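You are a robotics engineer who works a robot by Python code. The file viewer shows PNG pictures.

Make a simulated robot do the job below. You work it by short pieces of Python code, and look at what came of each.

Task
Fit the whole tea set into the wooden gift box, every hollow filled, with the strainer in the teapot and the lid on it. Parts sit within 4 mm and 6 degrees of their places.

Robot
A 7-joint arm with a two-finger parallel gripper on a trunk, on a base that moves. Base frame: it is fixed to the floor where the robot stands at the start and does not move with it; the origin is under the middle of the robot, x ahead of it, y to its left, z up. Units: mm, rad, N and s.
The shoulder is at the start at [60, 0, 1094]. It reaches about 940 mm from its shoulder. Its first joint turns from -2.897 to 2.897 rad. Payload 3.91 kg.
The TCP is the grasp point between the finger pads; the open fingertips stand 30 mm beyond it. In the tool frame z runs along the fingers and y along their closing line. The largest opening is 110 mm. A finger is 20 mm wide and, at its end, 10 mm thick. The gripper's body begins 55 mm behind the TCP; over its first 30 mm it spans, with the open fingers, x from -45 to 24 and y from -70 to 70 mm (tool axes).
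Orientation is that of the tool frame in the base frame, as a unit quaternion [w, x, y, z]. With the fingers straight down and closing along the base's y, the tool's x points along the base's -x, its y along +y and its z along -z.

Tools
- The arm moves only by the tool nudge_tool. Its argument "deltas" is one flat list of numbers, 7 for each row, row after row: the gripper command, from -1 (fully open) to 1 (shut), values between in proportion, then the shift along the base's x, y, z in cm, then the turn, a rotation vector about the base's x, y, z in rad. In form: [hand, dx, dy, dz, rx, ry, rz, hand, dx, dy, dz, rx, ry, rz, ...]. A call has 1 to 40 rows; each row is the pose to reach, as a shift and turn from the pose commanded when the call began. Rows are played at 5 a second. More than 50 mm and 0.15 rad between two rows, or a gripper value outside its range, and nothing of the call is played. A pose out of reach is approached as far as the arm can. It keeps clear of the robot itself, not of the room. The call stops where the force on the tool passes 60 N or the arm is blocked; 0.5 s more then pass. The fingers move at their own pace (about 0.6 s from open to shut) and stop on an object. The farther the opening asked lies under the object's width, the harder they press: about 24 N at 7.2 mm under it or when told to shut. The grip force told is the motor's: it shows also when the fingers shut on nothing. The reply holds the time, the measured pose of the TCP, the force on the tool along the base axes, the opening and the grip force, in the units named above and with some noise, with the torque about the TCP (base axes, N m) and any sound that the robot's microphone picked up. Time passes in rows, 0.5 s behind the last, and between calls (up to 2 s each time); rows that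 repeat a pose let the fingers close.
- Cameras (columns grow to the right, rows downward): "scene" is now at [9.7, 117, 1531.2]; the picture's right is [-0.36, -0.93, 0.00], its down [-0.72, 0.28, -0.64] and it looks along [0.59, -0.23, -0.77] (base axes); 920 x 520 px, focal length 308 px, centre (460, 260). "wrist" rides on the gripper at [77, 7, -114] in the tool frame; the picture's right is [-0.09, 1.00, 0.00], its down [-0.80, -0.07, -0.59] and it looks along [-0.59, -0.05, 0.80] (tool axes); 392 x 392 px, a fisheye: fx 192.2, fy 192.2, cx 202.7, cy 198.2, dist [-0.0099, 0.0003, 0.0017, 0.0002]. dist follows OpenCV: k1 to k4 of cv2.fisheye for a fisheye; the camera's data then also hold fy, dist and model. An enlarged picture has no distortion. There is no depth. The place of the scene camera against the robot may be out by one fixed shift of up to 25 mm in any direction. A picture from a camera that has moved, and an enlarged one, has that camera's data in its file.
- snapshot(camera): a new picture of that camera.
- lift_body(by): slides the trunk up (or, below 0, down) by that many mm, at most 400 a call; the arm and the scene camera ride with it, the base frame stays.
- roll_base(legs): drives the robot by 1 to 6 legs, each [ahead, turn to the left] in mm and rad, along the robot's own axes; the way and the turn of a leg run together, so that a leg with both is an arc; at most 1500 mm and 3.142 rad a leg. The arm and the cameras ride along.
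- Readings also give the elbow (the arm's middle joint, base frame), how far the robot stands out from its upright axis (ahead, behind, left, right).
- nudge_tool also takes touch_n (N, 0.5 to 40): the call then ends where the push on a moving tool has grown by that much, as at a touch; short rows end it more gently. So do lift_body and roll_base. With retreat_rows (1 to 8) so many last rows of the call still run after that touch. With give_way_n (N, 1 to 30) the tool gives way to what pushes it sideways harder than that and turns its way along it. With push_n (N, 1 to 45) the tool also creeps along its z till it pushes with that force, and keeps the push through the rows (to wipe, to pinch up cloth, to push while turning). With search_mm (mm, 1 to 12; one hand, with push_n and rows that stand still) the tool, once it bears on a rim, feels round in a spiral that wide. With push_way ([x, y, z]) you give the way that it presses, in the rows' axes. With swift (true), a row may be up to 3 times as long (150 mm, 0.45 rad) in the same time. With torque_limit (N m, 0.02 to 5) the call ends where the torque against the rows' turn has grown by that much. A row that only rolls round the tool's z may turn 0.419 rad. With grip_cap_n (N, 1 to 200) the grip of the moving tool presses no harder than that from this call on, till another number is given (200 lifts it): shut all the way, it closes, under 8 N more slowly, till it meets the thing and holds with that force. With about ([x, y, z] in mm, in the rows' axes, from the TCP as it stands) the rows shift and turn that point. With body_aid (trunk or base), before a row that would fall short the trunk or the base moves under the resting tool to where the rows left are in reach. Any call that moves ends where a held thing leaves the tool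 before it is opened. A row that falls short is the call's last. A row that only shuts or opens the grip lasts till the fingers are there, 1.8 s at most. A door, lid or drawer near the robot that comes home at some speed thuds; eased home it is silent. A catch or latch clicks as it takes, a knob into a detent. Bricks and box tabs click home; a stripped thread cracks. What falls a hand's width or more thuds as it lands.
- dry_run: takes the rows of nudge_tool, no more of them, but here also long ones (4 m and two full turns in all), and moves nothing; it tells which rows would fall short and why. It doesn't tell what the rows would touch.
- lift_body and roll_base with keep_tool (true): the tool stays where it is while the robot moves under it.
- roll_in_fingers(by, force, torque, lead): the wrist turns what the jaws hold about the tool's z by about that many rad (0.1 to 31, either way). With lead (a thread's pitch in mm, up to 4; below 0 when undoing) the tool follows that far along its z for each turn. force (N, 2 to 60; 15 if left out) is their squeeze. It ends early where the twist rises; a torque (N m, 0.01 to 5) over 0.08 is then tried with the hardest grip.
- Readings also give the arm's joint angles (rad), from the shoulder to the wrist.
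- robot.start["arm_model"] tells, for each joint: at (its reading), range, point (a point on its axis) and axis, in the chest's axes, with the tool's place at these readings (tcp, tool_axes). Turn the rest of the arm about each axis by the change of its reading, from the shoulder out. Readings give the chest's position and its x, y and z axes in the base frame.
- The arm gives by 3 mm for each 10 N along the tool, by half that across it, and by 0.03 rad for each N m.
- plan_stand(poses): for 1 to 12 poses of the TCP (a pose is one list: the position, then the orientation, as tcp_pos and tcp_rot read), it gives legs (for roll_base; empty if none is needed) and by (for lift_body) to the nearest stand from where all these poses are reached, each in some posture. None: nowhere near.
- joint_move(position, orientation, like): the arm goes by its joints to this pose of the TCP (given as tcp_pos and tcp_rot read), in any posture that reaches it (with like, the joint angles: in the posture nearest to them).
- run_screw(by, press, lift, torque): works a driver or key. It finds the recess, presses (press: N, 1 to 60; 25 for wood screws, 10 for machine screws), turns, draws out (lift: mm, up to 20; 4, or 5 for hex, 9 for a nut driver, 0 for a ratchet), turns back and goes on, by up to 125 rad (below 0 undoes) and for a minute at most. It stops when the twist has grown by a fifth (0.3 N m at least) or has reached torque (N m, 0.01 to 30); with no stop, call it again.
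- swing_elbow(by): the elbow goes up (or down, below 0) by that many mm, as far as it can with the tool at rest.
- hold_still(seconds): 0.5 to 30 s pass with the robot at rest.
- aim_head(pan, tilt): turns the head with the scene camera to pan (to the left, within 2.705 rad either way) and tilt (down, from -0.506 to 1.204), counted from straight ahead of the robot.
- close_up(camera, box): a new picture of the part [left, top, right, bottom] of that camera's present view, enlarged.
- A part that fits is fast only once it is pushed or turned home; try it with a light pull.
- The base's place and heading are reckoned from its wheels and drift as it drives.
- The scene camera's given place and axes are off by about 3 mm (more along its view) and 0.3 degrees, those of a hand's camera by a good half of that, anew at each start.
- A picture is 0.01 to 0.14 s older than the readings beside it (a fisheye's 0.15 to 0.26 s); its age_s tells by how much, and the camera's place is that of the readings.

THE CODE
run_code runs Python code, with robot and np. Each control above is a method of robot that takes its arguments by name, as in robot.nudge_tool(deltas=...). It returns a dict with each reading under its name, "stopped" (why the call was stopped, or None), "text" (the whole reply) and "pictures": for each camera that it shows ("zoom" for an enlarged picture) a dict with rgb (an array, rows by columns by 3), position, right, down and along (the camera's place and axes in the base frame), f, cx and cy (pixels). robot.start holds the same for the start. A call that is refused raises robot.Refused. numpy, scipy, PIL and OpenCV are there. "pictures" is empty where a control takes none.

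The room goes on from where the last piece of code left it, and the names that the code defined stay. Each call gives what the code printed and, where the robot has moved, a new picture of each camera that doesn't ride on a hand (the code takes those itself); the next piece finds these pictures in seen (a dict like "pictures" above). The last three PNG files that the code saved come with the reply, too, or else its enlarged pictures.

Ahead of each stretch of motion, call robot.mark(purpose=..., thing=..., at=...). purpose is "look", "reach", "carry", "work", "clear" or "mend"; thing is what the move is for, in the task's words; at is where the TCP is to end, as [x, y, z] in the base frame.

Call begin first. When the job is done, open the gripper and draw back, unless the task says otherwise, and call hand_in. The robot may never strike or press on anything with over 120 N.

Request:
begin()

```text
The code runs in /workdir/runs/start0.
clock: 0.0
tcp_pos: [-8.9, -301.0, 1057.4]
tcp_rot: [-0.001, 0.0, 1.0, 0.0]
contact_force: [0.0, 0.3, -0.5]
ft_torque: [-0.04, -0.01, -0.02]
gripper_width: 110.0
gripper_force: 0.2
joint angles: [1.627, -0.026, -0.162, 2.351, -0.005, 0.815, -1.785]
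elbow: [50.1, -26.1, 1475.8]
trunk travel left (down, up): [-539.0, 71.0]
robot x, y, heading: [0.1, 2.8, -0.003]
stands out: [250.0, 250.0, 258.0, 371.0]
chest position: [0.8, 0.5, 1093.4]
chest axes: [[1.0, 0.0, 0.0], [0.0, 1.0, 0.0], [0.0, 0.0, 1.0]]
head pan, tilt: [-0.365, 0.883]
at 0 s; pictures: scene
```

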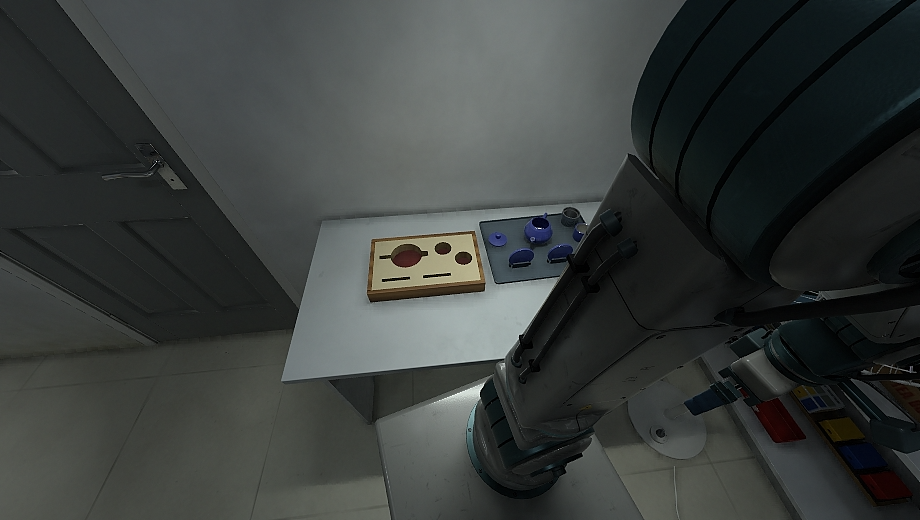

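```python
from PIL import Image
import cv2
print(robot.start.keys())
print(robot.start['arm_model'])
p=robot.start['pictures']['scene']
print({k:v for k,v in p.items() if k!='rgb'})
z1=robot.close_up(camera='scene',box=[355,200,495,320])
z2=robot.close_up(camera='scene',box=[470,190,610,300])
for z in (z1,z2):
    print({k:v for k,v in z['pictures']['zoom'].items() if k!='rgb'}, z['pictures']['zoom']['rgb'].shape)
```

```text
dict_keys(['stopped', 'text', 'clock', 'tcp_pos', 'tcp_rot', 'contact_force', 'ft_torque', 'gripper_width', 'gripper_force', 'joint angles', 'elbow', 'trunk travel left (down, up)', 'robot x, y, heading', 'stands out', 'chest position', 'chest axes', 'head pan, tilt', 'pictures', 'arm_model'])
{'at': [1.627, -0.02566, -0.16301, 2.35148, -0.00576, 0.81542, -1.78582], 'range': [[-2.86234, 2.86234], [-1.46608, 2.05949], [-2.56563, 2.56563], [0.03491, 2.56563], [-2.86234, 2.86234], [-2.00713, 2.00713], [-3.00197, 3.00197]], 'point': [[60.0, 0.0, -159.9], [60.0, 0.0, 0.1], [60.2, 2.9, 114.0], [52.4, -27.1, 380.9], [29.2, -132.1, 331.6], [-7.8, -301.3, 168.5], [-7.8, -301.3, 98.5]], 'axis': [[0.0, 0.0, -1.0], [0.9984, -0.0561, 0.0], [0.0015, 0.0256, 0.9997], [0.9761, -0.2173, 0.0041], [-0.1554, -0.7112, -0.6855], [0.977, -0.2134, -0.0001], [-0.0001, 0.0, -1.0]], 'slides': [False, False, False, False, False, False, False], 'tcp': [-7.8, -301.3, -36.5], 'tool_axes': [[-1.0, 0.0, 0.0001], [0.0, 1.0, 0.0], [-0.0001, 0.0, -1.0]]}
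{'position': array([   9.7,  117. , 1531.2]), 'right': array([-0.3573, -0.934 ,  0.    ]), 'down': array([-0.7212,  0.2759, -0.6354]), 'along': array([ 0.5935, -0.227 , -0.7722]), 'f': 307.5, 'cx': 460.0, 'cy': 260.0, 'age_s': 0.023}
{'position': array([   9.7,  117. , 1531.2]), 'right': array([-0.3573, -0.934 ,  0.    ]), 'down': array([-0.7212,  0.2759, -0.6354]), 'along': array([ 0.5935, -0.227 , -0.7722]), 'f': 1332.4, 'cx': 611.7, 'cy': 260.0, 'age_s': 0.023} (520, 920, 3)
{'position': array([   9.7,  117. , 1531.2]), 'right': array([-0.3573, -0.934 ,  0.    ]), 'down': array([-0.7212,  0.2759, -0.6354]), 'along': array([ 0.5935, -0.227 , -0.7722]), 'f': 1453.6, 'cx': 81.8, 'cy': 330.9, 'age_s': 0.023} (520, 920, 3)
at 0 s; pictures: 002_zoom.png, 003_zoom.png
```

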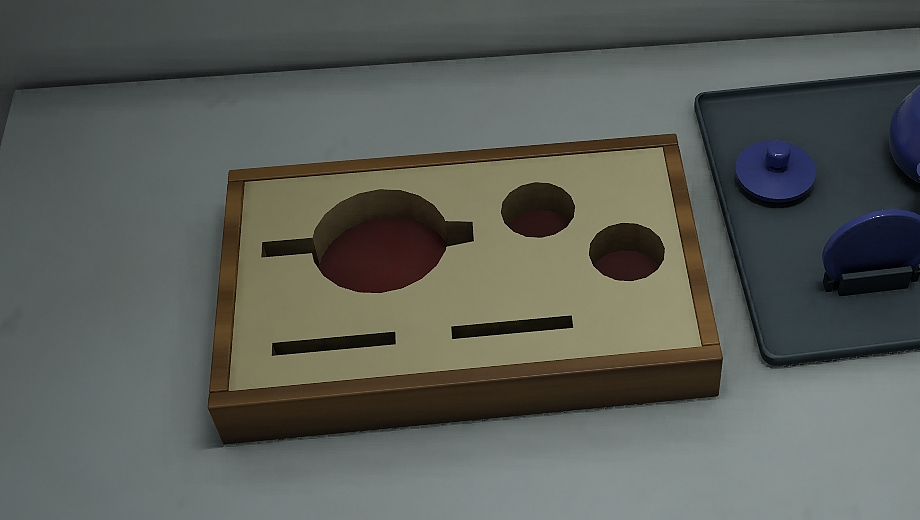

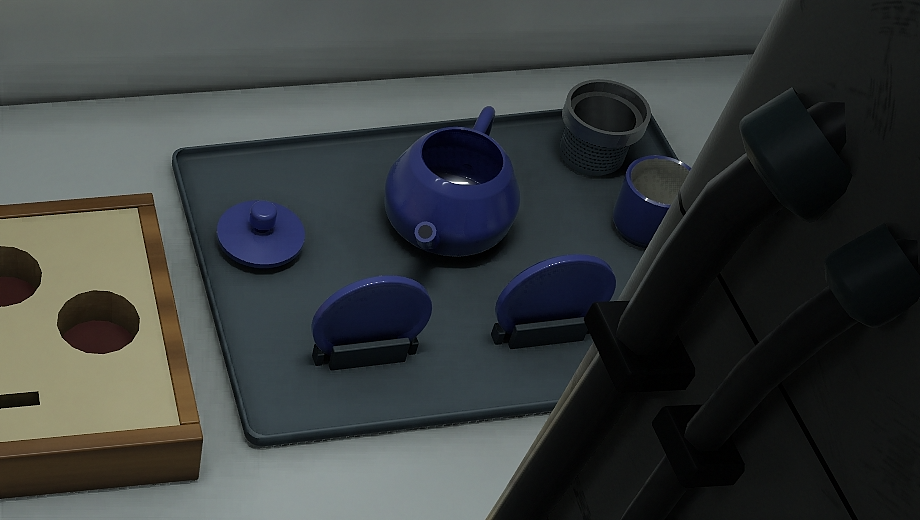

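```python
from scipy.spatial.transform import Rotation as Rot
def save(p,name,gain=1.0,scale=1):
    im=p['rgb'] if isinstance(p,dict) else p
    im=np.clip(255*(im/255.0*gain)**0.8,0,255).astype(np.uint8)
    I=Image.fromarray(im)
    if scale!=1: I=I.resize((int(I.width*scale),int(I.height*scale)),Image.LANCZOS)
    I.save(name)
def ray(p,u,v):
    if p.get('dist') is not None:
        K=np.array([[p['f'],0,p['cx']],[0,p.get('fy',p['f']),p['cy']],[0,0,1]])
        x,y=cv2.fisheye.undistortPoints(np.array([[[u,v]]],float),K,np.array(p['dist'],float))[0,0]
    else:
        x=(u-p['cx'])/p['f']; y=(v-p['cy'])/p['f']
    d=x*np.array(p['right'])+y*np.array(p['down'])+np.array(p['along'])
    return np.array(p['position'],float), d/np.linalg.norm(d)
def onz(p,u,v,z):
    o,d=ray(p,u,v); return o+d*(z-o[2])/d[2]
def proj(p,P):
    P=np.atleast_2d(P)-np.array(p['position'])
    x=P@np.array(p['right']); y=P@np.array(p['down']); z=P@np.array(p['along'])
    if p.get('dist') is not None:
        r=np.hypot(x,y); th=np.arctan2(r,z); k=p['dist']
        td=th*(1+k[0]*th**2+k[1]*th**4+k[2]*th**6+k[3]*th**8)
        return np.c_[p['cx']+p['f']*td*x/r,p['cy']+p['f']*td*y/r]
    return np.c_[p['cx']+p['f']*x/z,p['cy']+p['f']*y/z]
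def tri(obs):
    A=np.zeros((3,3));b=np.zeros(3);R=[]
    for p,u,v in obs:
        o,d=ray(p,u,v);M=np.eye(3)-np.outer(d,d);A+=M;b+=M@o;R.append((M,o))
    X=np.linalg.solve(A,b)
    return X,[round(float(np.linalg.norm(M@(X-o))),1) for M,o in R]
np.set_printoptions(precision=3,suppress=True,linewidth=160)
S0=robot.start['pictures']['scene']
Zb=z1['pictures']['zoom'];Zt=z2['pictures']['zoom']
w=robot.snapshot(camera='wrist')['pictures']['wrist']
print({k:v for k,v in w.items() if k!='rgb'})
save(w,'w.png',1.3,2)
z3=robot.close_up(camera='scene',box=[270,320,440,440])['pictures']['zoom']
save(z3,'z3.png',2)
for z in (700,750,800,850):
    print(z,[onz(S0,u,v,z)[:2].round() for u,v in [(282,380),(322,221),(600,202),(500,358)]])
    print('  box',[onz(Zb,u,v,z+50)[:2].round() for u,v in [(229,170),(676,134),(722,358),(208,406)]])
print('floor',onz(S0,373,423,0),onz(S0,160,343,0),onz(S0,290,329,0))
```

```text
{'position': array([ -85.8, -294.9, 1172.4]), 'right': array([ 0.088,  0.996, -0.001]), 'down': array([ 0.801, -0.07 ,  0.595]), 'along': array([ 0.592, -0.053, -0.804]), 'f': 192.2, 'cx': 202.7, 'cy': 198.2, 'fy': 192.2, 'dist': array([-0.01 ,  0.   ,  0.002,  0.   ]), 'model': 'fisheye', 'age_s': 0.248}
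700 [array([432., 460.]), array([1026.,  306.]), array([ 732., -780.]), array([ 280., -105.])]
  box [array([808., 141.]), array([ 717., -210.]), array([ 497., -154.]), array([588., 197.])]
750 [array([407., 440.]), array([965., 295.]), array([ 689., -726.]), array([264., -92.])]
  box [array([757., 140.]), array([ 671., -189.]), array([ 466., -137.]), array([551., 192.])]
800 [array([382., 419.]), array([903., 283.]), array([ 645., -672.]), array([248., -78.])]
  box [array([705., 138.]), array([ 626., -168.]), array([ 435., -119.]), array([514., 187.])]
850 [array([356., 398.]), array([842., 272.]), array([ 602., -618.]), array([231., -65.])]
  box [array([654., 137.]), array([ 581., -147.]), array([ 403., -102.]), array([477., 182.])]
floor [440.882 370.36    0.   ] [1222.418 1348.004    0.   ] [1062.889  704.968    0.   ]
at 0 s; pictures: w.png, z3.png
```

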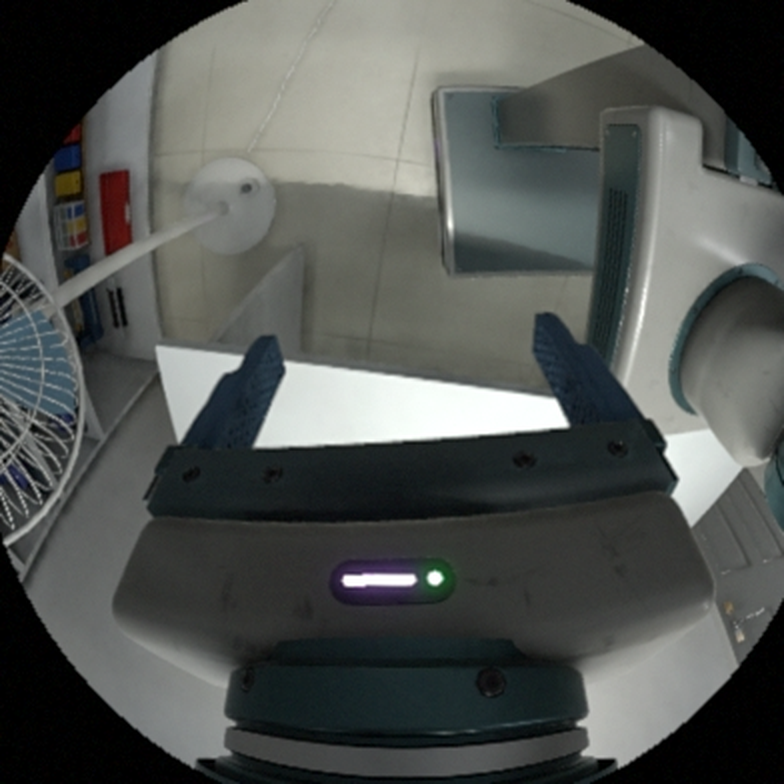

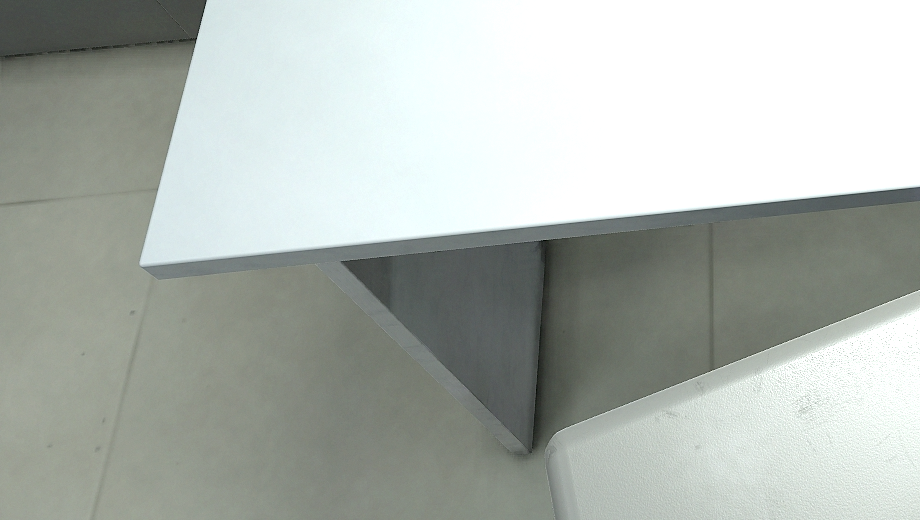

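```python
for z in (700,725,750,775,800):
    a=onz(z3,140,265,z);b=onz(z3,919,186,z)
    d=(b-a)/np.linalg.norm(b-a);n=np.array([-d[1],d[0],0])
    print(z,np.degrees(np.arctan2(n[1],n[0])),[(onz(w,u/2,v/2,z).round(),round((onz(w,u/2,v/2,z)-a)@n,1)) for u,v in [(157,346),(290,361),(555,397)]])
for nm,bx in [('a',[480,220,530,255]),('b',[515,205,565,250]),('c',[550,200,600,245])]:
    zz=robot.close_up(camera='scene',box=bx)['pictures']['zoom']
    globals()['Z'+nm+'0']=zz
    save(zz,nm+'.png',2)
```

```text
700 -15.056405082002302 [(array([ 126., -718.,  700.]), np.float64(12.9)), (array([ 182., -490.,  700.]), np.float64(8.3)), (array([284., -85., 700.]), np.float64(1.7))]
725 -15.056405082002298 [(array([ 115., -696.,  725.]), np.float64(5.7)), (array([ 168., -480.,  725.]), np.float64(1.5)), (array([265., -96., 725.]), np.float64(-4.8))]
750 -15.056405082002302 [(array([ 103., -673.,  750.]), np.float64(-1.4)), (array([ 154., -469.,  750.]), np.float64(-5.4)), (array([ 245., -108.,  750.]), np.float64(-11.4))]
775 -15.056405082002293 [(array([  92., -651.,  775.]), np.float64(-8.5)), (array([ 140., -459.,  775.]), np.float64(-12.3)), (array([ 226., -119.,  775.]), np.float64(-17.9))]
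800 -15.056405082002296 [(array([  81., -629.,  800.]), np.float64(-15.6)), (array([ 126., -449.,  800.]), np.float64(-19.2)), (array([ 206., -130.,  800.]), np.float64(-24.4))]
at 0 s; pictures: a.png, b.png, c.png
```

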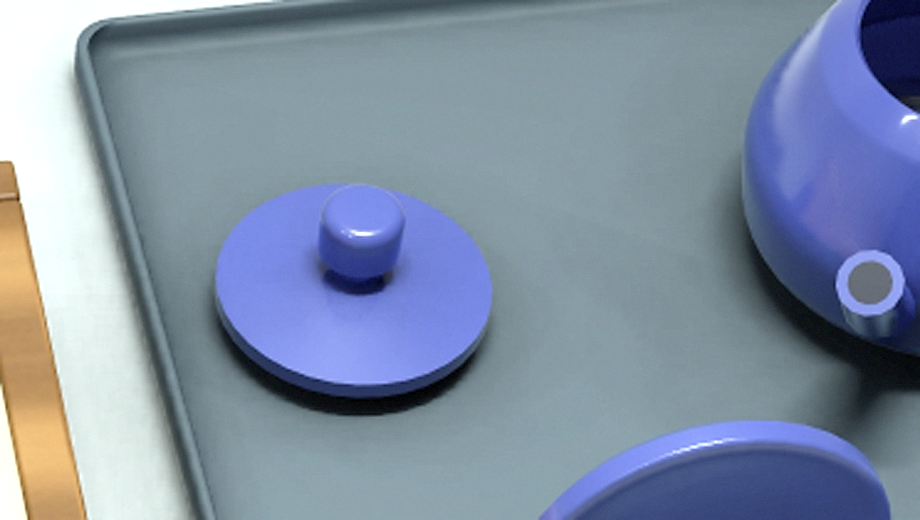

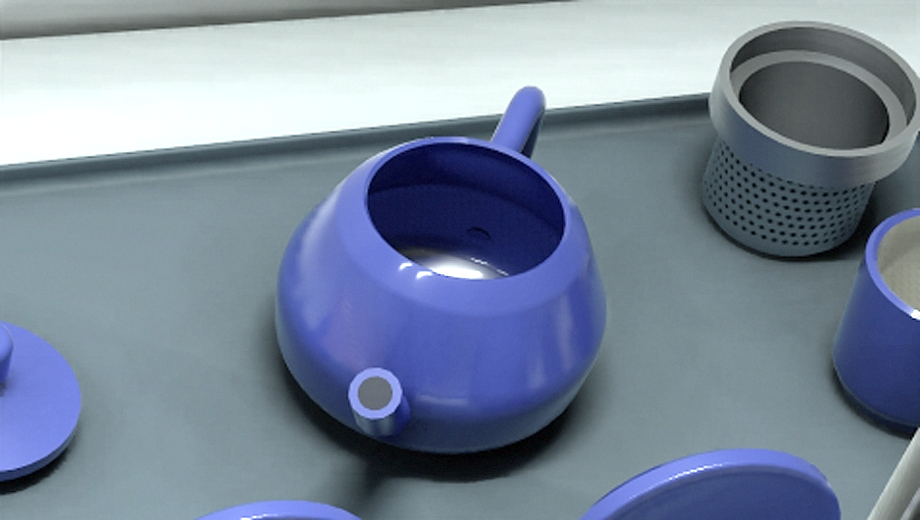

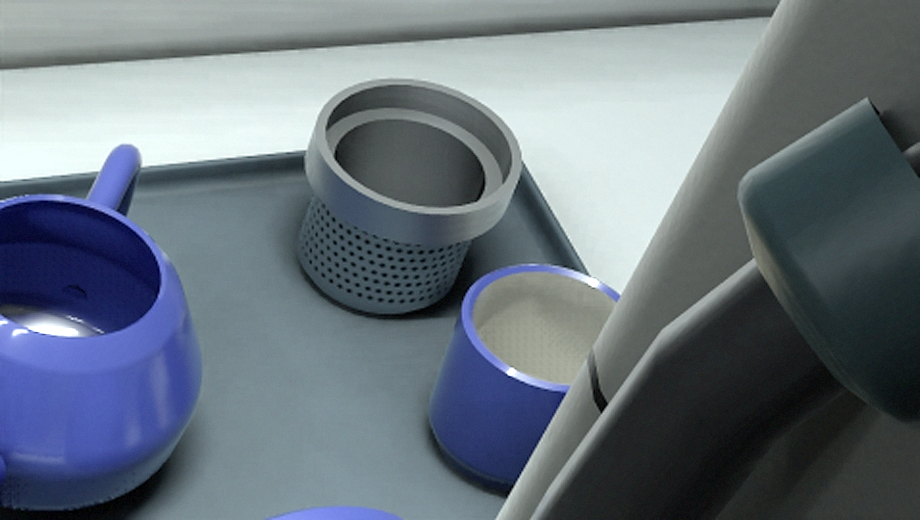

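```python
ZT=730
def vert(p,uvb,uvt,zb):
    B=onz(p,*uvb,zb); o,d=ray(p,*uvt)
    t=((B-o)[:2]@d[:2])/(d[:2]@d[:2]); return B,o+t*d
print('box corner',vert(Zb,(224,444),(208,406),ZT),vert(Zb,(718,396),(722,358),ZT))
for nm,bx in [('d',[375,235,435,275]),('e',[428,235,480,272]),('f',[375,262,455,290])]:
    zz=robot.close_up(camera='scene',box=bx)['pictures']['zoom']
    globals()['Z'+nm+'0']=zz
    save(zz,nm+'.png',2)
```

```text
box corner (array([566.728, 194.213, 730.   ]), array([566.74 , 194.127, 778.177])) (array([ 480.032, -144.644,  730.   ]), array([ 480.099, -144.523,  777.15 ]))
at 0 s; pictures: d.png, e.png, f.png
```

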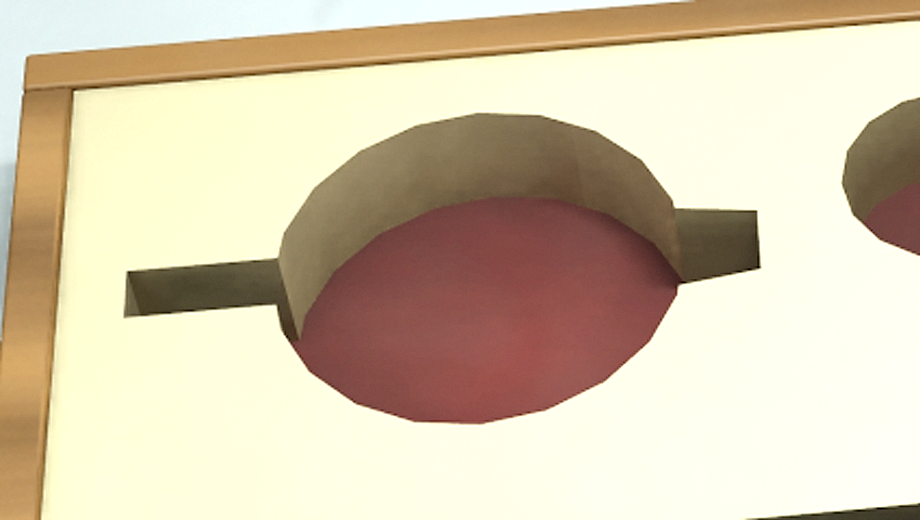

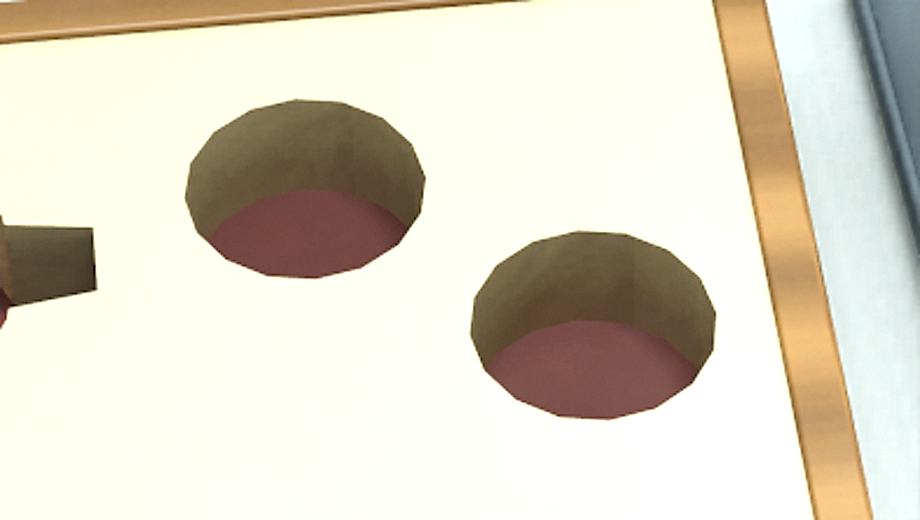

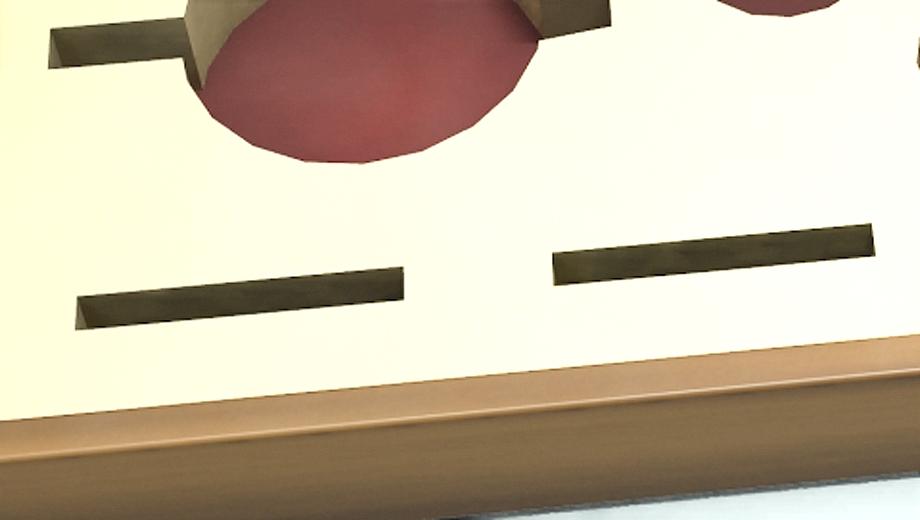

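```python
ZB=777
def fitc(P):
    P=np.array(P)[:,:2];A=np.c_[2*P,np.ones(len(P))];s=np.linalg.lstsq(A,(P**2).sum(1),rcond=None)[0]
    r=np.sqrt(s[2]+s[0]**2+s[1]**2);return s[:2],r,np.std(np.linalg.norm(P-s[:2],axis=1))
def circ(p,pts,z): return fitc([onz(p,u,v,z) for u,v in pts])
print('pot hollow',circ(Zd0,[(478,113),(540,115),(597,131),(641,160),(313,188),(360,151),(415,126),(311,372),(357,404),(415,421),(480,423),(547,409),(605,381),(650,341)],ZB))
print('left notch',[onz(Zd0,u,v,ZB)[:2] for u,v in [(127,271),(124,317),(277,259),(276,304)]])
print('right notch',[onz(Zd0,u,v,ZB)[:2] for u,v in [(757,211),(760,268),(675,208),(680,284)]])
print('cup1',circ(Ze0,[(297,99),(344,102),(385,118),(414,145),(425,179),(420,213),(396,245),(360,268),(315,278),(268,275),(226,258),(196,230),(185,196),(191,162),(215,131),(253,109)],ZB))
print('cup2',circ(Ze0,[(581,231),(629,233),(672,250),(703,279),(716,314),(712,351),(690,384),(654,408),(607,419),(558,416),(515,398),(484,368),(470,332),(476,296),(499,264),(536,241)],ZB))
print('slot1',[onz(Zf0,u,v,ZB)[:2] for u,v in [(78,297),(75,330),(403,267),(404,299)]])
print('slot2',[onz(Zf0,u,v,ZB)[:2] for u,v in [(552,253),(555,285),(871,223),(875,255)]])
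print('hollow floor',vert(Zd0,(478,113),(487,198),ZB))
for z in (790,800,810):
    print('pot mouth',z,circ(Zb0,[(367,195),(400,150),(450,141),(520,160),(565,220),(540,265),(480,279),(410,258)],z))
    print(' spout',onz(Zb0,375,392,z),'handle',onz(Zb0,530,90,z))
print('strainer',circ(Zc0,[(312,135),(345,89),(395,78),(470,99),(521,160),(500,200),(440,214),(360,192)],785), circ(Zc0,[(298,250),(320,290),(385,314),(445,295)],735))
print('cup',circ(Zc0,[(461,310),(480,277),(530,264),(590,277),(480,355),(520,380),(560,391)],785))
print('lid',circ(Za0,[(216,285),(260,210),(440,205),(492,285),(450,355),(360,384),(270,360)],745))
print('saucers',onz(Zt,385,277,810),onz(Zt,570,257,810),onz(Zt,313,325,775),onz(Zt,432,310,775))
```

```text
pot hollow (array([669.409,  49.037]), np.float64(50.682439913764895), np.float64(0.12819756819037464))
left notch [array([698.025, 130.972]), array([683.639, 134.631]), array([688.617,  95.483]), array([674.424,  98.96 ])]
right notch [array([661.236, -20.222]), array([643.072, -15.397]), array([669.525,  -1.34 ]), array([645.168,   4.543])]
cup1 (array([655.726, -70.431]), np.float64(28.12736237193421), np.float64(0.10479971805863067))
cup2 (array([ 593.164, -118.216]), np.float64(28.10309609682493), np.float64(0.1802708546636319))
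slot1 [array([603.572, 142.852]), array([593.339, 145.77 ]), array([582.554,  60.562]), array([572.345,  63.035])]
slot2 [array([572.902,  22.443]), array([562.542,  24.702]), array([552.042, -59.978]), array([541.666, -57.363])]
hollow floor (array([718.505,  36.552, 777.   ]), array([718.726,  38.548, 744.671]))
pot mouth 790 (array([ 634.594, -420.553]), np.float64(29.527838319590607), np.float64(0.36847545587294395))
 spout [ 577.865 -357.605  790.   ] handle [ 673.569 -466.125  790.   ]
pot mouth 800 (array([ 626.164, -413.301]), np.float64(29.129459497153572), np.float64(0.36350411944721434))
 spout [ 570.2   -351.202  800.   ] handle [ 664.612 -458.257  800.   ]
pot mouth 810 (array([ 617.733, -406.048]), np.float64(28.731080674706213), np.float64(0.35853278302150354))
 spout [ 562.534 -344.798  810.   ] handle [ 655.656 -450.39   810.   ]
strainer (array([ 646.591, -555.313]), np.float64(31.37625344342537), np.float64(0.42223289541777526)) (array([ 646.873, -556.215]), np.float64(24.417557876930477), np.float64(0.08708895874182657))
cup (array([ 563.885, -547.43 ]), np.float64(26.923307594088435), np.float64(0.15416948816382112))
lid (array([ 655.968, -272.533]), np.float64(32.48134684440751), np.float64(0.8519454351795978))
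saucers [ 535.413 -299.214  810.   ] [ 506.973 -423.699  810.   ] [ 539.888 -253.107  775.   ] [ 522.831 -334.884  775.   ]
at 0 s; pictures: none, as the robot has not moved
```

```python
R0=Rot.from_quat([0,1,0,0])
def Ryaw(deg): return Rot.from_euler('z',deg,degrees=True)*R0
def q(R): x,y,z,w_=R.as_quat(); return [w_,x,y,z]
poses=[[647,-556,790]+q(Ryaw(-15)),[647,-556,900]+q(Ryaw(-15)),[626,-413,800]+q(Ryaw(-48)),[669,49,900]+q(Ryaw(75)),[669,49,800]+q(Ryaw(75)),[588,103,820]+q(Ryaw(75)),[564,-547,780]+q(Ryaw(-15))]
r=robot.plan_stand(poses=poses);print(r)
print('fan base',onz(w,228/2,205/2,20),onz(S0,668,417,20))
print('right panel foot',onz(w,303/2,247/2,0))
print('base corners',[onz(w,u/2,v/2,z) for z in (200,300) for u,v in [(440,88),(448,274)]])
print('chest corner',[onz(S0,376,422,z) for z in (880,900,934)])
wz=robot.close_up(camera='wrist',box=[200,20,390,230])['pictures']['zoom']
print({k:v for k,v in wz.items() if k!='rgb'},wz['rgb'].shape)
save(wz,'wz.png',1.5)
```

```text
{'stopped': None, 'text': 'legs: [[0.0, -0.588], [270.4, 0.0], [0.0, 0.588]]\nby: 0.0', 'legs': [[0.0, -0.588], [270.4, 0.0], [0.0, 0.588]], 'by': 0.0, 'pictures': {}}
fan base [ -19.084 -852.915   20.   ] [ -12.912 -872.326   20.   ]
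right panel foot [ 169.423 -640.458    0.   ]
base corners [array([-247.3 , -200.86,  200.  ]), array([ 241.441, -211.876,  200.   ]), array([-230.691, -210.531,  300.   ]), array([ 207.788, -220.414,  300.   ])]
chest corner [array([192.747, 219.064, 880.   ]), array([187.126, 215.929, 900.   ]), array([177.568, 210.6  , 934.   ])]
{'position': array([ -85.8, -294.9, 1172.4]), 'right': array([ 0.088,  0.996, -0.001]), 'down': array([ 0.801, -0.07 ,  0.595]), 'along': array([ 0.592, -0.053, -0.804]), 'f': 163.1, 'cx': 42.0, 'cy': 349.6, 'age_s': 0.248} (392, 392, 3)
at 0 s; pictures: scene, wz.png
```

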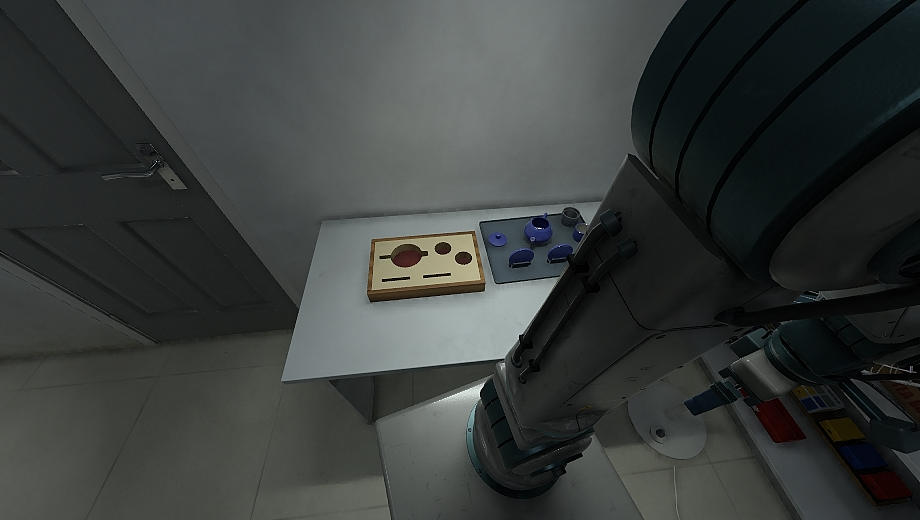

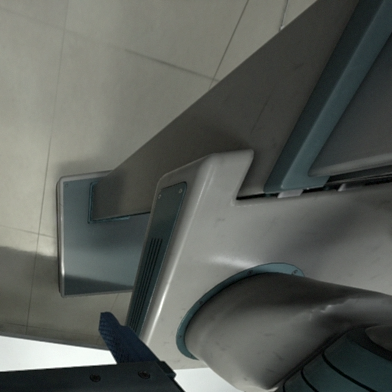

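```python
def ony(p,u,v,y):
    o,d=ray(p,u,v); return o+d*(y-o[1])/d[1]
for y in (-205,-215,-225):
    print(y,[ony(w,u/2,v/2,y).round() for u,v in [(600,110),(591,350),(655,110),(645,350)]])
print('shoulder ring',[ (z,circ(S0,[(467,440),(475,470),(500,493),(525,498),(550,490),(472,412)],z)) for z in (860,880,900,920)])
print([ (z,circ(w,[(u/2,v/2) for u,v in [(672,370),(685,320),(715,280),(755,265),(680,405)]],z)) for z in (860,880,900,920)])
wz=robot.close_up(camera='wrist',box=[270,130,370,240])['pictures']['zoom']
save(wz,'wz.png',1.5,2)
wz2=robot.close_up(camera='wrist',box=[0,90,110,280])['pictures']['zoom']
save(wz2,'wz2.png',1.5,2)
```

```text
-205 [array([-109., -205.,  998.]), array([  13., -205., 1008.]), array([-108., -205., 1043.]), array([ -14., -205., 1055.])]
-215 [array([-107., -215., 1017.]), array([   2., -215., 1026.]), array([-105., -215., 1057.]), array([ -22., -215., 1068.])]
-225 [array([-104., -225., 1037.]), array([  -9., -225., 1045.]), array([-103., -225., 1072.]), array([ -30., -225., 1081.])]
shoulder ring [(860, (array([ 76.808, -23.872]), np.float64(94.6697410881681), np.float64(1.0931528316560306))), (880, (array([ 74.809, -19.674]), np.float64(91.84883104382459), np.float64(1.0605797437044189))), (900, (array([ 72.809, -15.477]), np.float64(89.02792099948111), np.float64(1.0280066557528051))), (920, (array([ 70.809, -11.279]), np.float64(86.20701095513758), np.float64(0.9954335678011949)))]
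[(860, (array([102.531,  93.429]), np.float64(106.47974443618715), np.float64(1.1178918044261912))), (880, (array([90.474, 68.568]), np.float64(99.66285938904892), np.float64(1.046323827190289))), (900, (array([78.417, 43.707]), np.float64(92.84597434191835), np.float64(0.9747558499542732))), (920, (array([66.36 , 18.846]), np.float64(86.02908929478782), np.float64(0.9031878727182765)))]
at 0 s; pictures: wz.png, wz2.png
```

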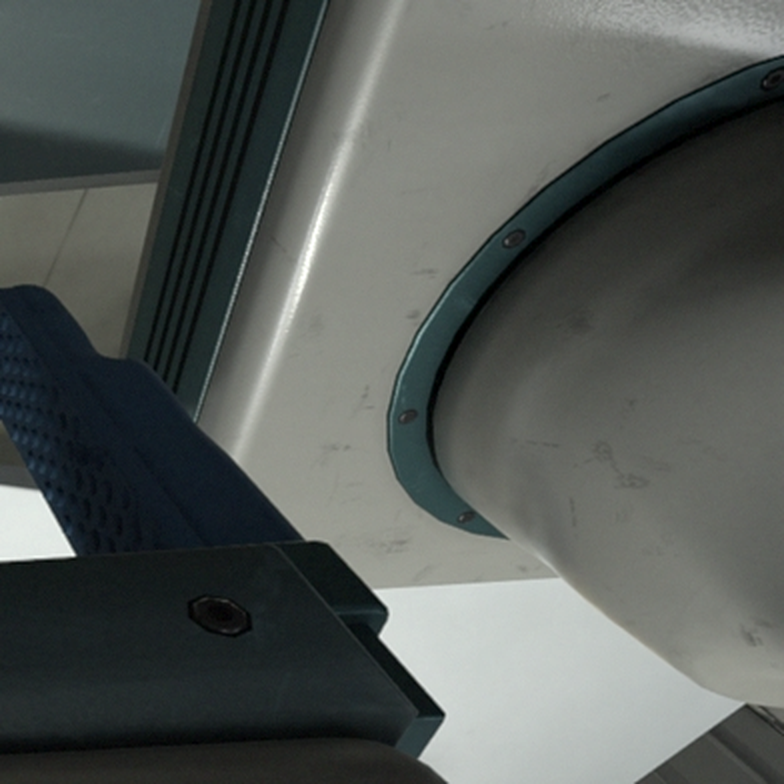

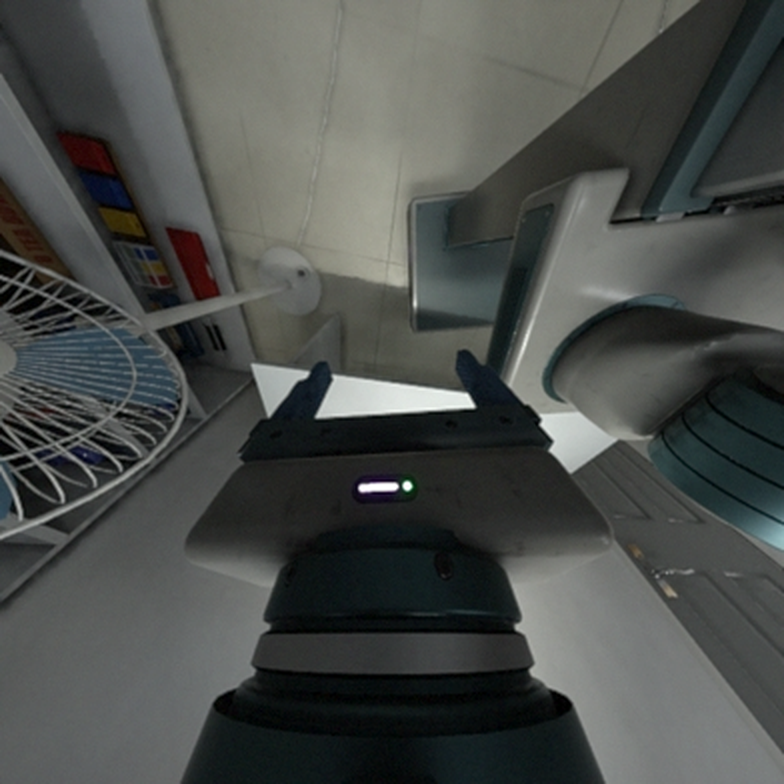

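```python
def show(r):
    print({k:r[k] for k in ('stopped','clock','tcp_pos','tcp_rot','contact_force','ft_torque','gripper_width','gripper_force','joint angles') if k in r})
    for l in r['text'].split('\n'):
        if not any(l.startswith(k) for k in ('clock','tcp_','contact_force','ft_torque','gripper_','joint angles','elbow','trunk','robot x','stands','chest','head')): print('  >',l)
robot.mark(purpose='reach',thing='teapot',at=[-13,-336,1057])
r=robot.roll_base(legs=[[25,-0.52],[135,0]])
print(r['text'])
```

```text
clock: 3.0
tcp_pos: [-10.2, -329.3, 1056.9]
tcp_rot: [0.0, 0.248, 0.969, -0.001]
contact_force: [0.1, -1.0, -0.6]
ft_torque: [-0.02, 0.01, 0.0]
gripper_width: 110.0
gripper_force: 0.0
joint angles: [1.627, -0.026, -0.164, 2.351, -0.005, 0.815, -1.787]
elbow: [174.9, -116.2, 1476.8]
trunk travel left (down, up): [-539.0, 71.0]
robot x, y, heading: [142.7, -66.2, -0.502]
stands out: [250.0, 259.0, 258.0, 371.0]
chest position: [140.6, -68.9, 1095.0]
chest axes: [[0.8774, -0.4798, -0.0005], [0.4798, 0.8774, 0.0], [0.0004, -0.0002, 1.0]]
head pan, tilt: [-0.365, 0.881]
at 3 s; pictures: scene
```

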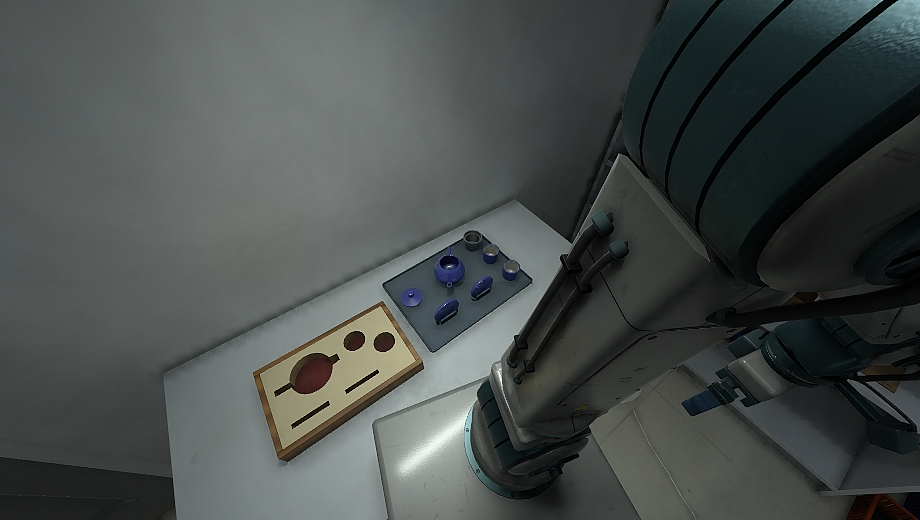

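```python
S1=seen['scene'];print({k:v for k,v in S1.items() if k!='rgb'})
def zoom(cam,box): return robot.close_up(camera=cam,box=[int(round(b)) for b in box])['pictures']['zoom']
def zoomat(cam,p,P,h):
    u,v=proj(p,P)[0]; return zoom(cam,[u-h,v-h,u+h,v+h])
T1a=zoom('scene',[425,222,525,300]); T1b=zoom('scene',[395,255,500,335])
B1a=zoom('scene',[265,335,360,410]); B1b=zoom('scene',[330,320,410,400]); B1c=zoom('scene',[280,360,390,435]); B1=zoom('scene',[245,295,430,465])
save(T1a,'a.png',2);save(T1b,'b.png',2);save(B1,'c.png',1.3)
```

```text
{'position': array([ 205.9,   28.9, 1531.2]), 'right': array([-0.762, -0.648,  0.   ]), 'down': array([-0.501,  0.588, -0.635]), 'along': array([ 0.411, -0.484, -0.772]), 'f': 307.5, 'cx': 460.0, 'cy': 260.0, 'age_s': 0.017}
at 3 s; pictures: a.png, b.png, c.png
```

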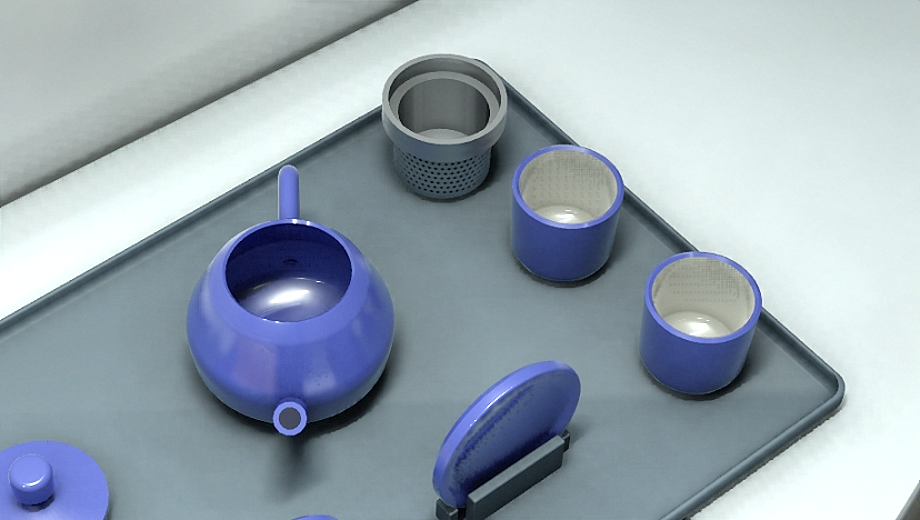

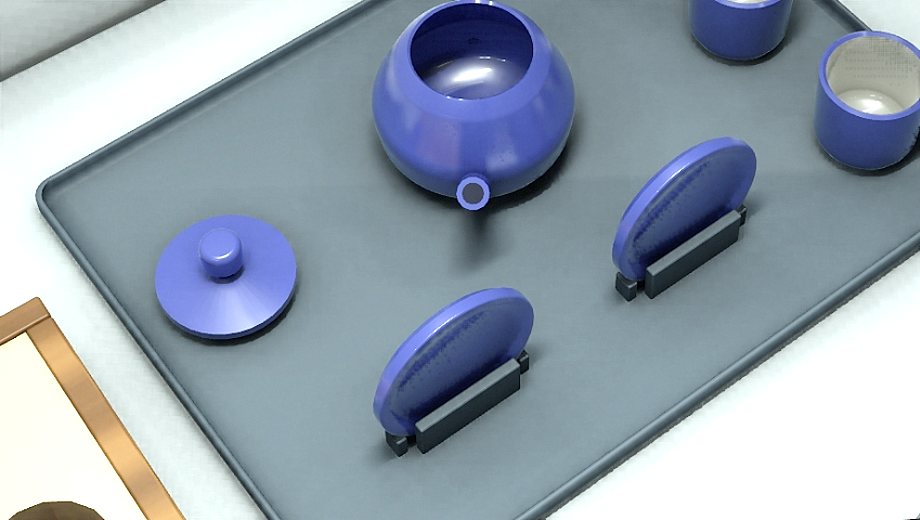

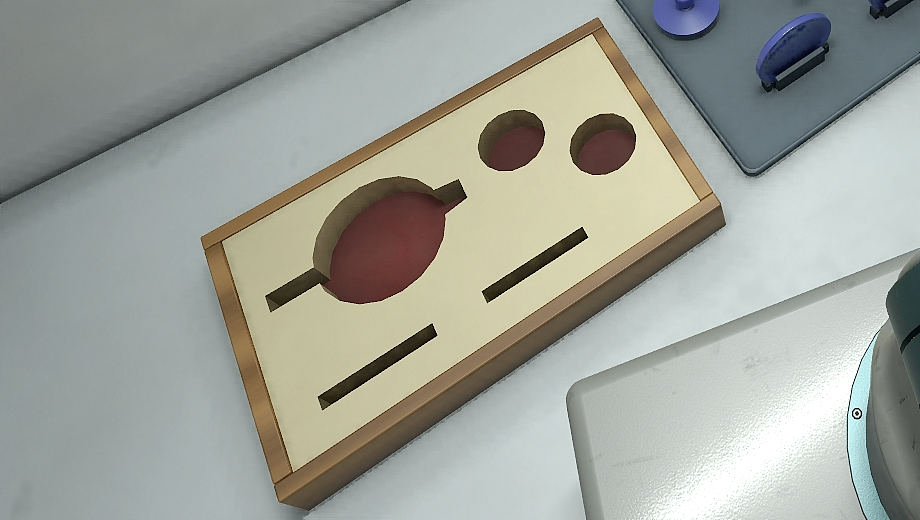

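```python
from scipy.ndimage import gaussian_filter1d
def Rq(qq): return Rot.from_quat([qq[1],qq[2],qq[3],qq[0]])
def hand(wmm): return float(np.clip(1-2*wmm/110.0,-1,1))
C={'p':np.array(r['tcp_pos'],float),'R':Rq(r['tcp_rot']),'h':-1.0}
def plan(wps,v=42,wv=0.13,acc=3,smooth=0.0):
    # wps: list of (pos,R,hand[,speed]); smooth: corner rounding in rows
    P=[C['p']];RV=[np.zeros(3)];H=[C['h']];T=[0.0];Rl=C['R']
    for wp in wps:
        p,R,h=wp[:3];vv=wp[3] if len(wp)>3 else v
        p=P[-1] if p is None else np.array(p,float);R=Rl if R is None else R;h=H[-1] if h is None else h
        T.append(T[-1]+max(np.linalg.norm(p-P[-1])/vv,(R*Rl.inv()).magnitude()/wv,0.3))
        P.append(p);RV.append((R*C['R'].inv()).as_rotvec());H.append(h);Rl=R
    X=np.c_[H,np.array(P)-C['p'],RV];L=T[-1]
    dt=0.02;pad=4*smooth+dt
    s=np.arange(-pad,L+pad+dt,dt)
    Y=np.stack([np.interp(s,T,X[:,i]) for i in range(7)],1)
    if smooth>0:
        # odd reflection at the ends keeps the end points
        sr=np.where(s<0,-s,np.where(s>L,2*L-s,s));Yr=np.stack([np.interp(sr,T,X[:,i]) for i in range(7)],1)
        Y=np.where((s<0)[:,None],2*X[0]-Yr,np.where((s>L)[:,None],2*X[-1]-Yr,Yr))
        Y=gaussian_filter1d(Y,smooth/dt,axis=0,mode='nearest')
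    a=min(acc,max(L,1.0));n=int(np.ceil(L+a));tt=np.linspace(0,n,n*50+1)
    vel=np.minimum(1,np.minimum(tt/a,(n-tt)/a));sc=np.cumsum(vel);sc=sc/sc[-1]*L
    sk=sc[50::50]
    rows=np.stack([np.interp(sk,s,Y[:,i]) for i in range(7)],1);rows[-1]=X[-1]
    rows[:,1:4]/=10;rows[:,0]=np.clip(rows[:,0],-1,1)
    return rows,(P[-1],Rl,H[-1])
LAST={}
def go(wps,v=42,wv=0.13,acc=3,smooth=0.0,hold=0,dry=False,**kw):
    rows,(p,R,h)=plan(wps,v,wv,acc,smooth)
    if hold: rows=np.vstack([rows]+[rows[-1:]]*hold)
    if dry:
        print(len(rows),'rows',robot.dry_run(deltas=[float(x) for x in rows.ravel()])['text']);return rows
    r=robot.nudge_tool(deltas=[float(x) for x in rows.ravel()],**kw)
    C['h']=h
    if r['stopped'] is None and not any(k in kw for k in ('push_n','give_way_n')): C['p']=p;C['R']=R
    else: C['p']=np.array(r['tcp_pos'],float);C['R']=Rq(r['tcp_rot'])
    LAST['r']=r;show(r)
    print('   err',np.array(r['tcp_pos'])-p,np.degrees((Rq(r['tcp_rot'])*R.inv()).as_rotvec()),len(rows),'rows')
    return r
print('pot',circ(T1a,[(225,272),(245,234),(290,222),(335,236),(353,272),(335,308),(290,322),(245,308)],795),onz(T1a,290,417,780),onz(T1a,289,168,780))
wps=[([200,-420,1030],Ryaw(-36),-1),([520,-410,940],Ryaw(-48),-1)]
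rows=go(wps,smooth=1.5,dry=True)
robot.mark(purpose='reach',thing='teapot',at=[520,-410,940])
r=go(wps,smooth=1.5)
print(r['pictures'].keys())
W1=robot.snapshot(camera='wrist')['pictures']['wrist'];save(W1,'w.png',1.5,2)
```

```text
pot (array([ 616.271, -402.994]), np.float64(29.819759538450356), np.float64(0.4544543748132253)) [ 568.687 -349.469  780.   ] [ 667.824 -460.228  780.   ]
17 rows every row is in reach
{'stopped': None, 'clock': 6.8, 'tcp_pos': [519.8, -410.7, 942.8], 'tcp_rot': [-0.002, 0.406, 0.914, -0.001], 'contact_force': [-0.1, -0.2, 0.9], 'ft_torque': [0.01, -0.02, -0.01], 'gripper_width': 110.0, 'gripper_force': 0.0, 'joint angles': [0.489, 0.524, 0.281, 2.009, -0.237, 0.644, 0.284]}
  > joints allow a turn about the tool's z of: [3.84, -4.014]
   err [-0.2 -0.7  2.8] [-0.011  0.256  0.098] 17 rows
dict_keys([])
at 7 s; pictures: scene, w.png
```

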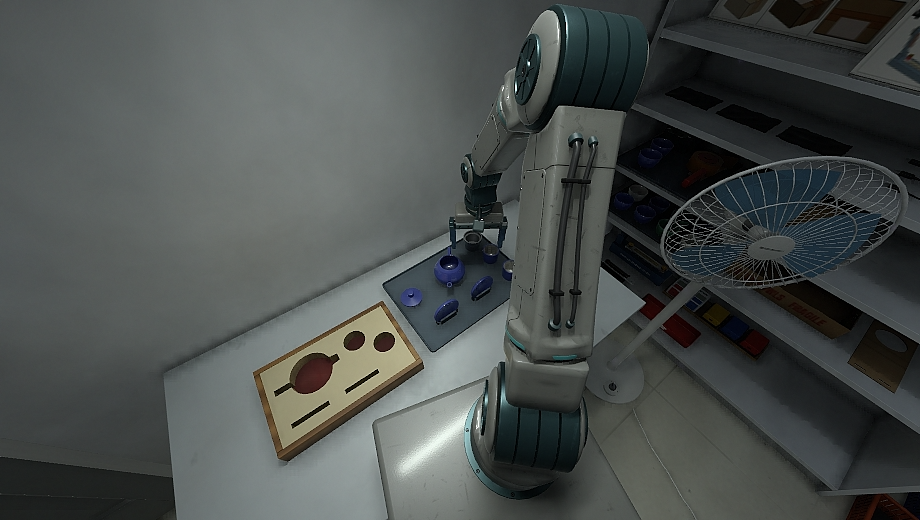

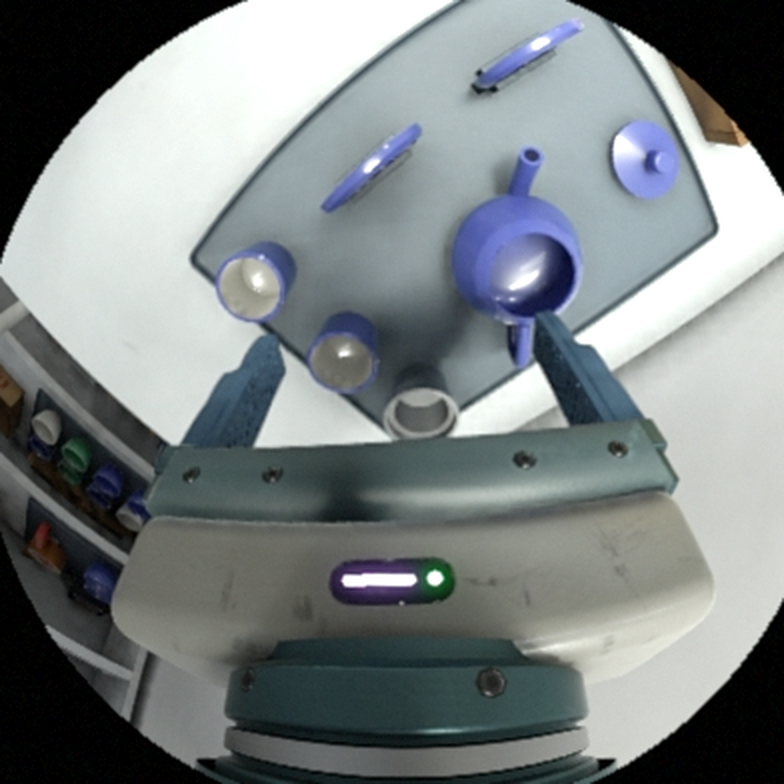

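```python
S2=seen['scene'];print(S2['position'])
rr=robot.snapshot(camera='wrist');print(rr['text']);print({k:v for k,v in W1.items() if k!='rgb'})
def wz(u,v,h): return zoom('wrist',[u-h,v-h,u+h,v+h])
W1z={'pot':wz(260,128,58),'lid':wz(323,80,33),'s1':wz(264,34,33),'s2':wz(186,84,33),'cA':wz(172,177,33),'cB':wz(128,140,33),'str':wz(211,200,33)}
for k,p in W1z.items(): print(k,p['position'],p['f'],p['cx'],p['cy'],p['along'])
def mont(ps,name,gain=1.2,scale=2,cols=2):
    ims=[p['rgb'] if isinstance(p,dict) else p for p in ps]
    while len(ims)%cols: ims.append(np.zeros_like(ims[0]))
    save(np.vstack([np.hstack(ims[i:i+cols]) for i in range(0,len(ims),cols)]),name,gain,scale)
mont([W1z['pot'],W1z['lid']],'a.png');mont([W1z['s1'],W1z['s2']],'b.png');mont([W1z['cA'],W1z['cB']],'c.png')
```

```text
[ 205.3   29.2 1531.1]
taken
{'position': array([ 473.9, -349. , 1055.9]), 'right': array([ 0.799,  0.601, -0.003]), 'down': array([ 0.486, -0.643,  0.592]), 'along': array([ 0.354, -0.474, -0.806]), 'f': 192.2, 'cx': 202.7, 'cy': 198.2, 'fy': 192.2, 'dist': array([-0.01 ,  0.   ,  0.002,  0.   ]), 'model': 'fisheye', 'age_s': 0.239}
pot [ 473.9 -349.  1055.9] 445.8 7.6 420.2 [ 0.354 -0.474 -0.806]
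lid [ 473.9 -349.  1055.9] 240.8 -124.6 516.2 [ 0.354 -0.474 -0.806]
s1 [ 473.9 -349.  1055.9] 199.4 -35.7 427.3 [ 0.354 -0.474 -0.806]
s2 [ 473.9 -349.  1055.9] 713.3 278.0 714.0 [ 0.354 -0.474 -0.806]
cA [ 473.9 -349.  1055.9] 1069.4 378.9 323.0 [ 0.354 -0.474 -0.806]
cB [ 473.9 -349.  1055.9] 830.9 576.1 495.6 [ 0.354 -0.474 -0.806]
str [ 473.9 -349.  1055.9] 1112.1 145.5 184.6 [ 0.354 -0.474 -0.806]
at 7 s; pictures: a.png, b.png, c.png
```

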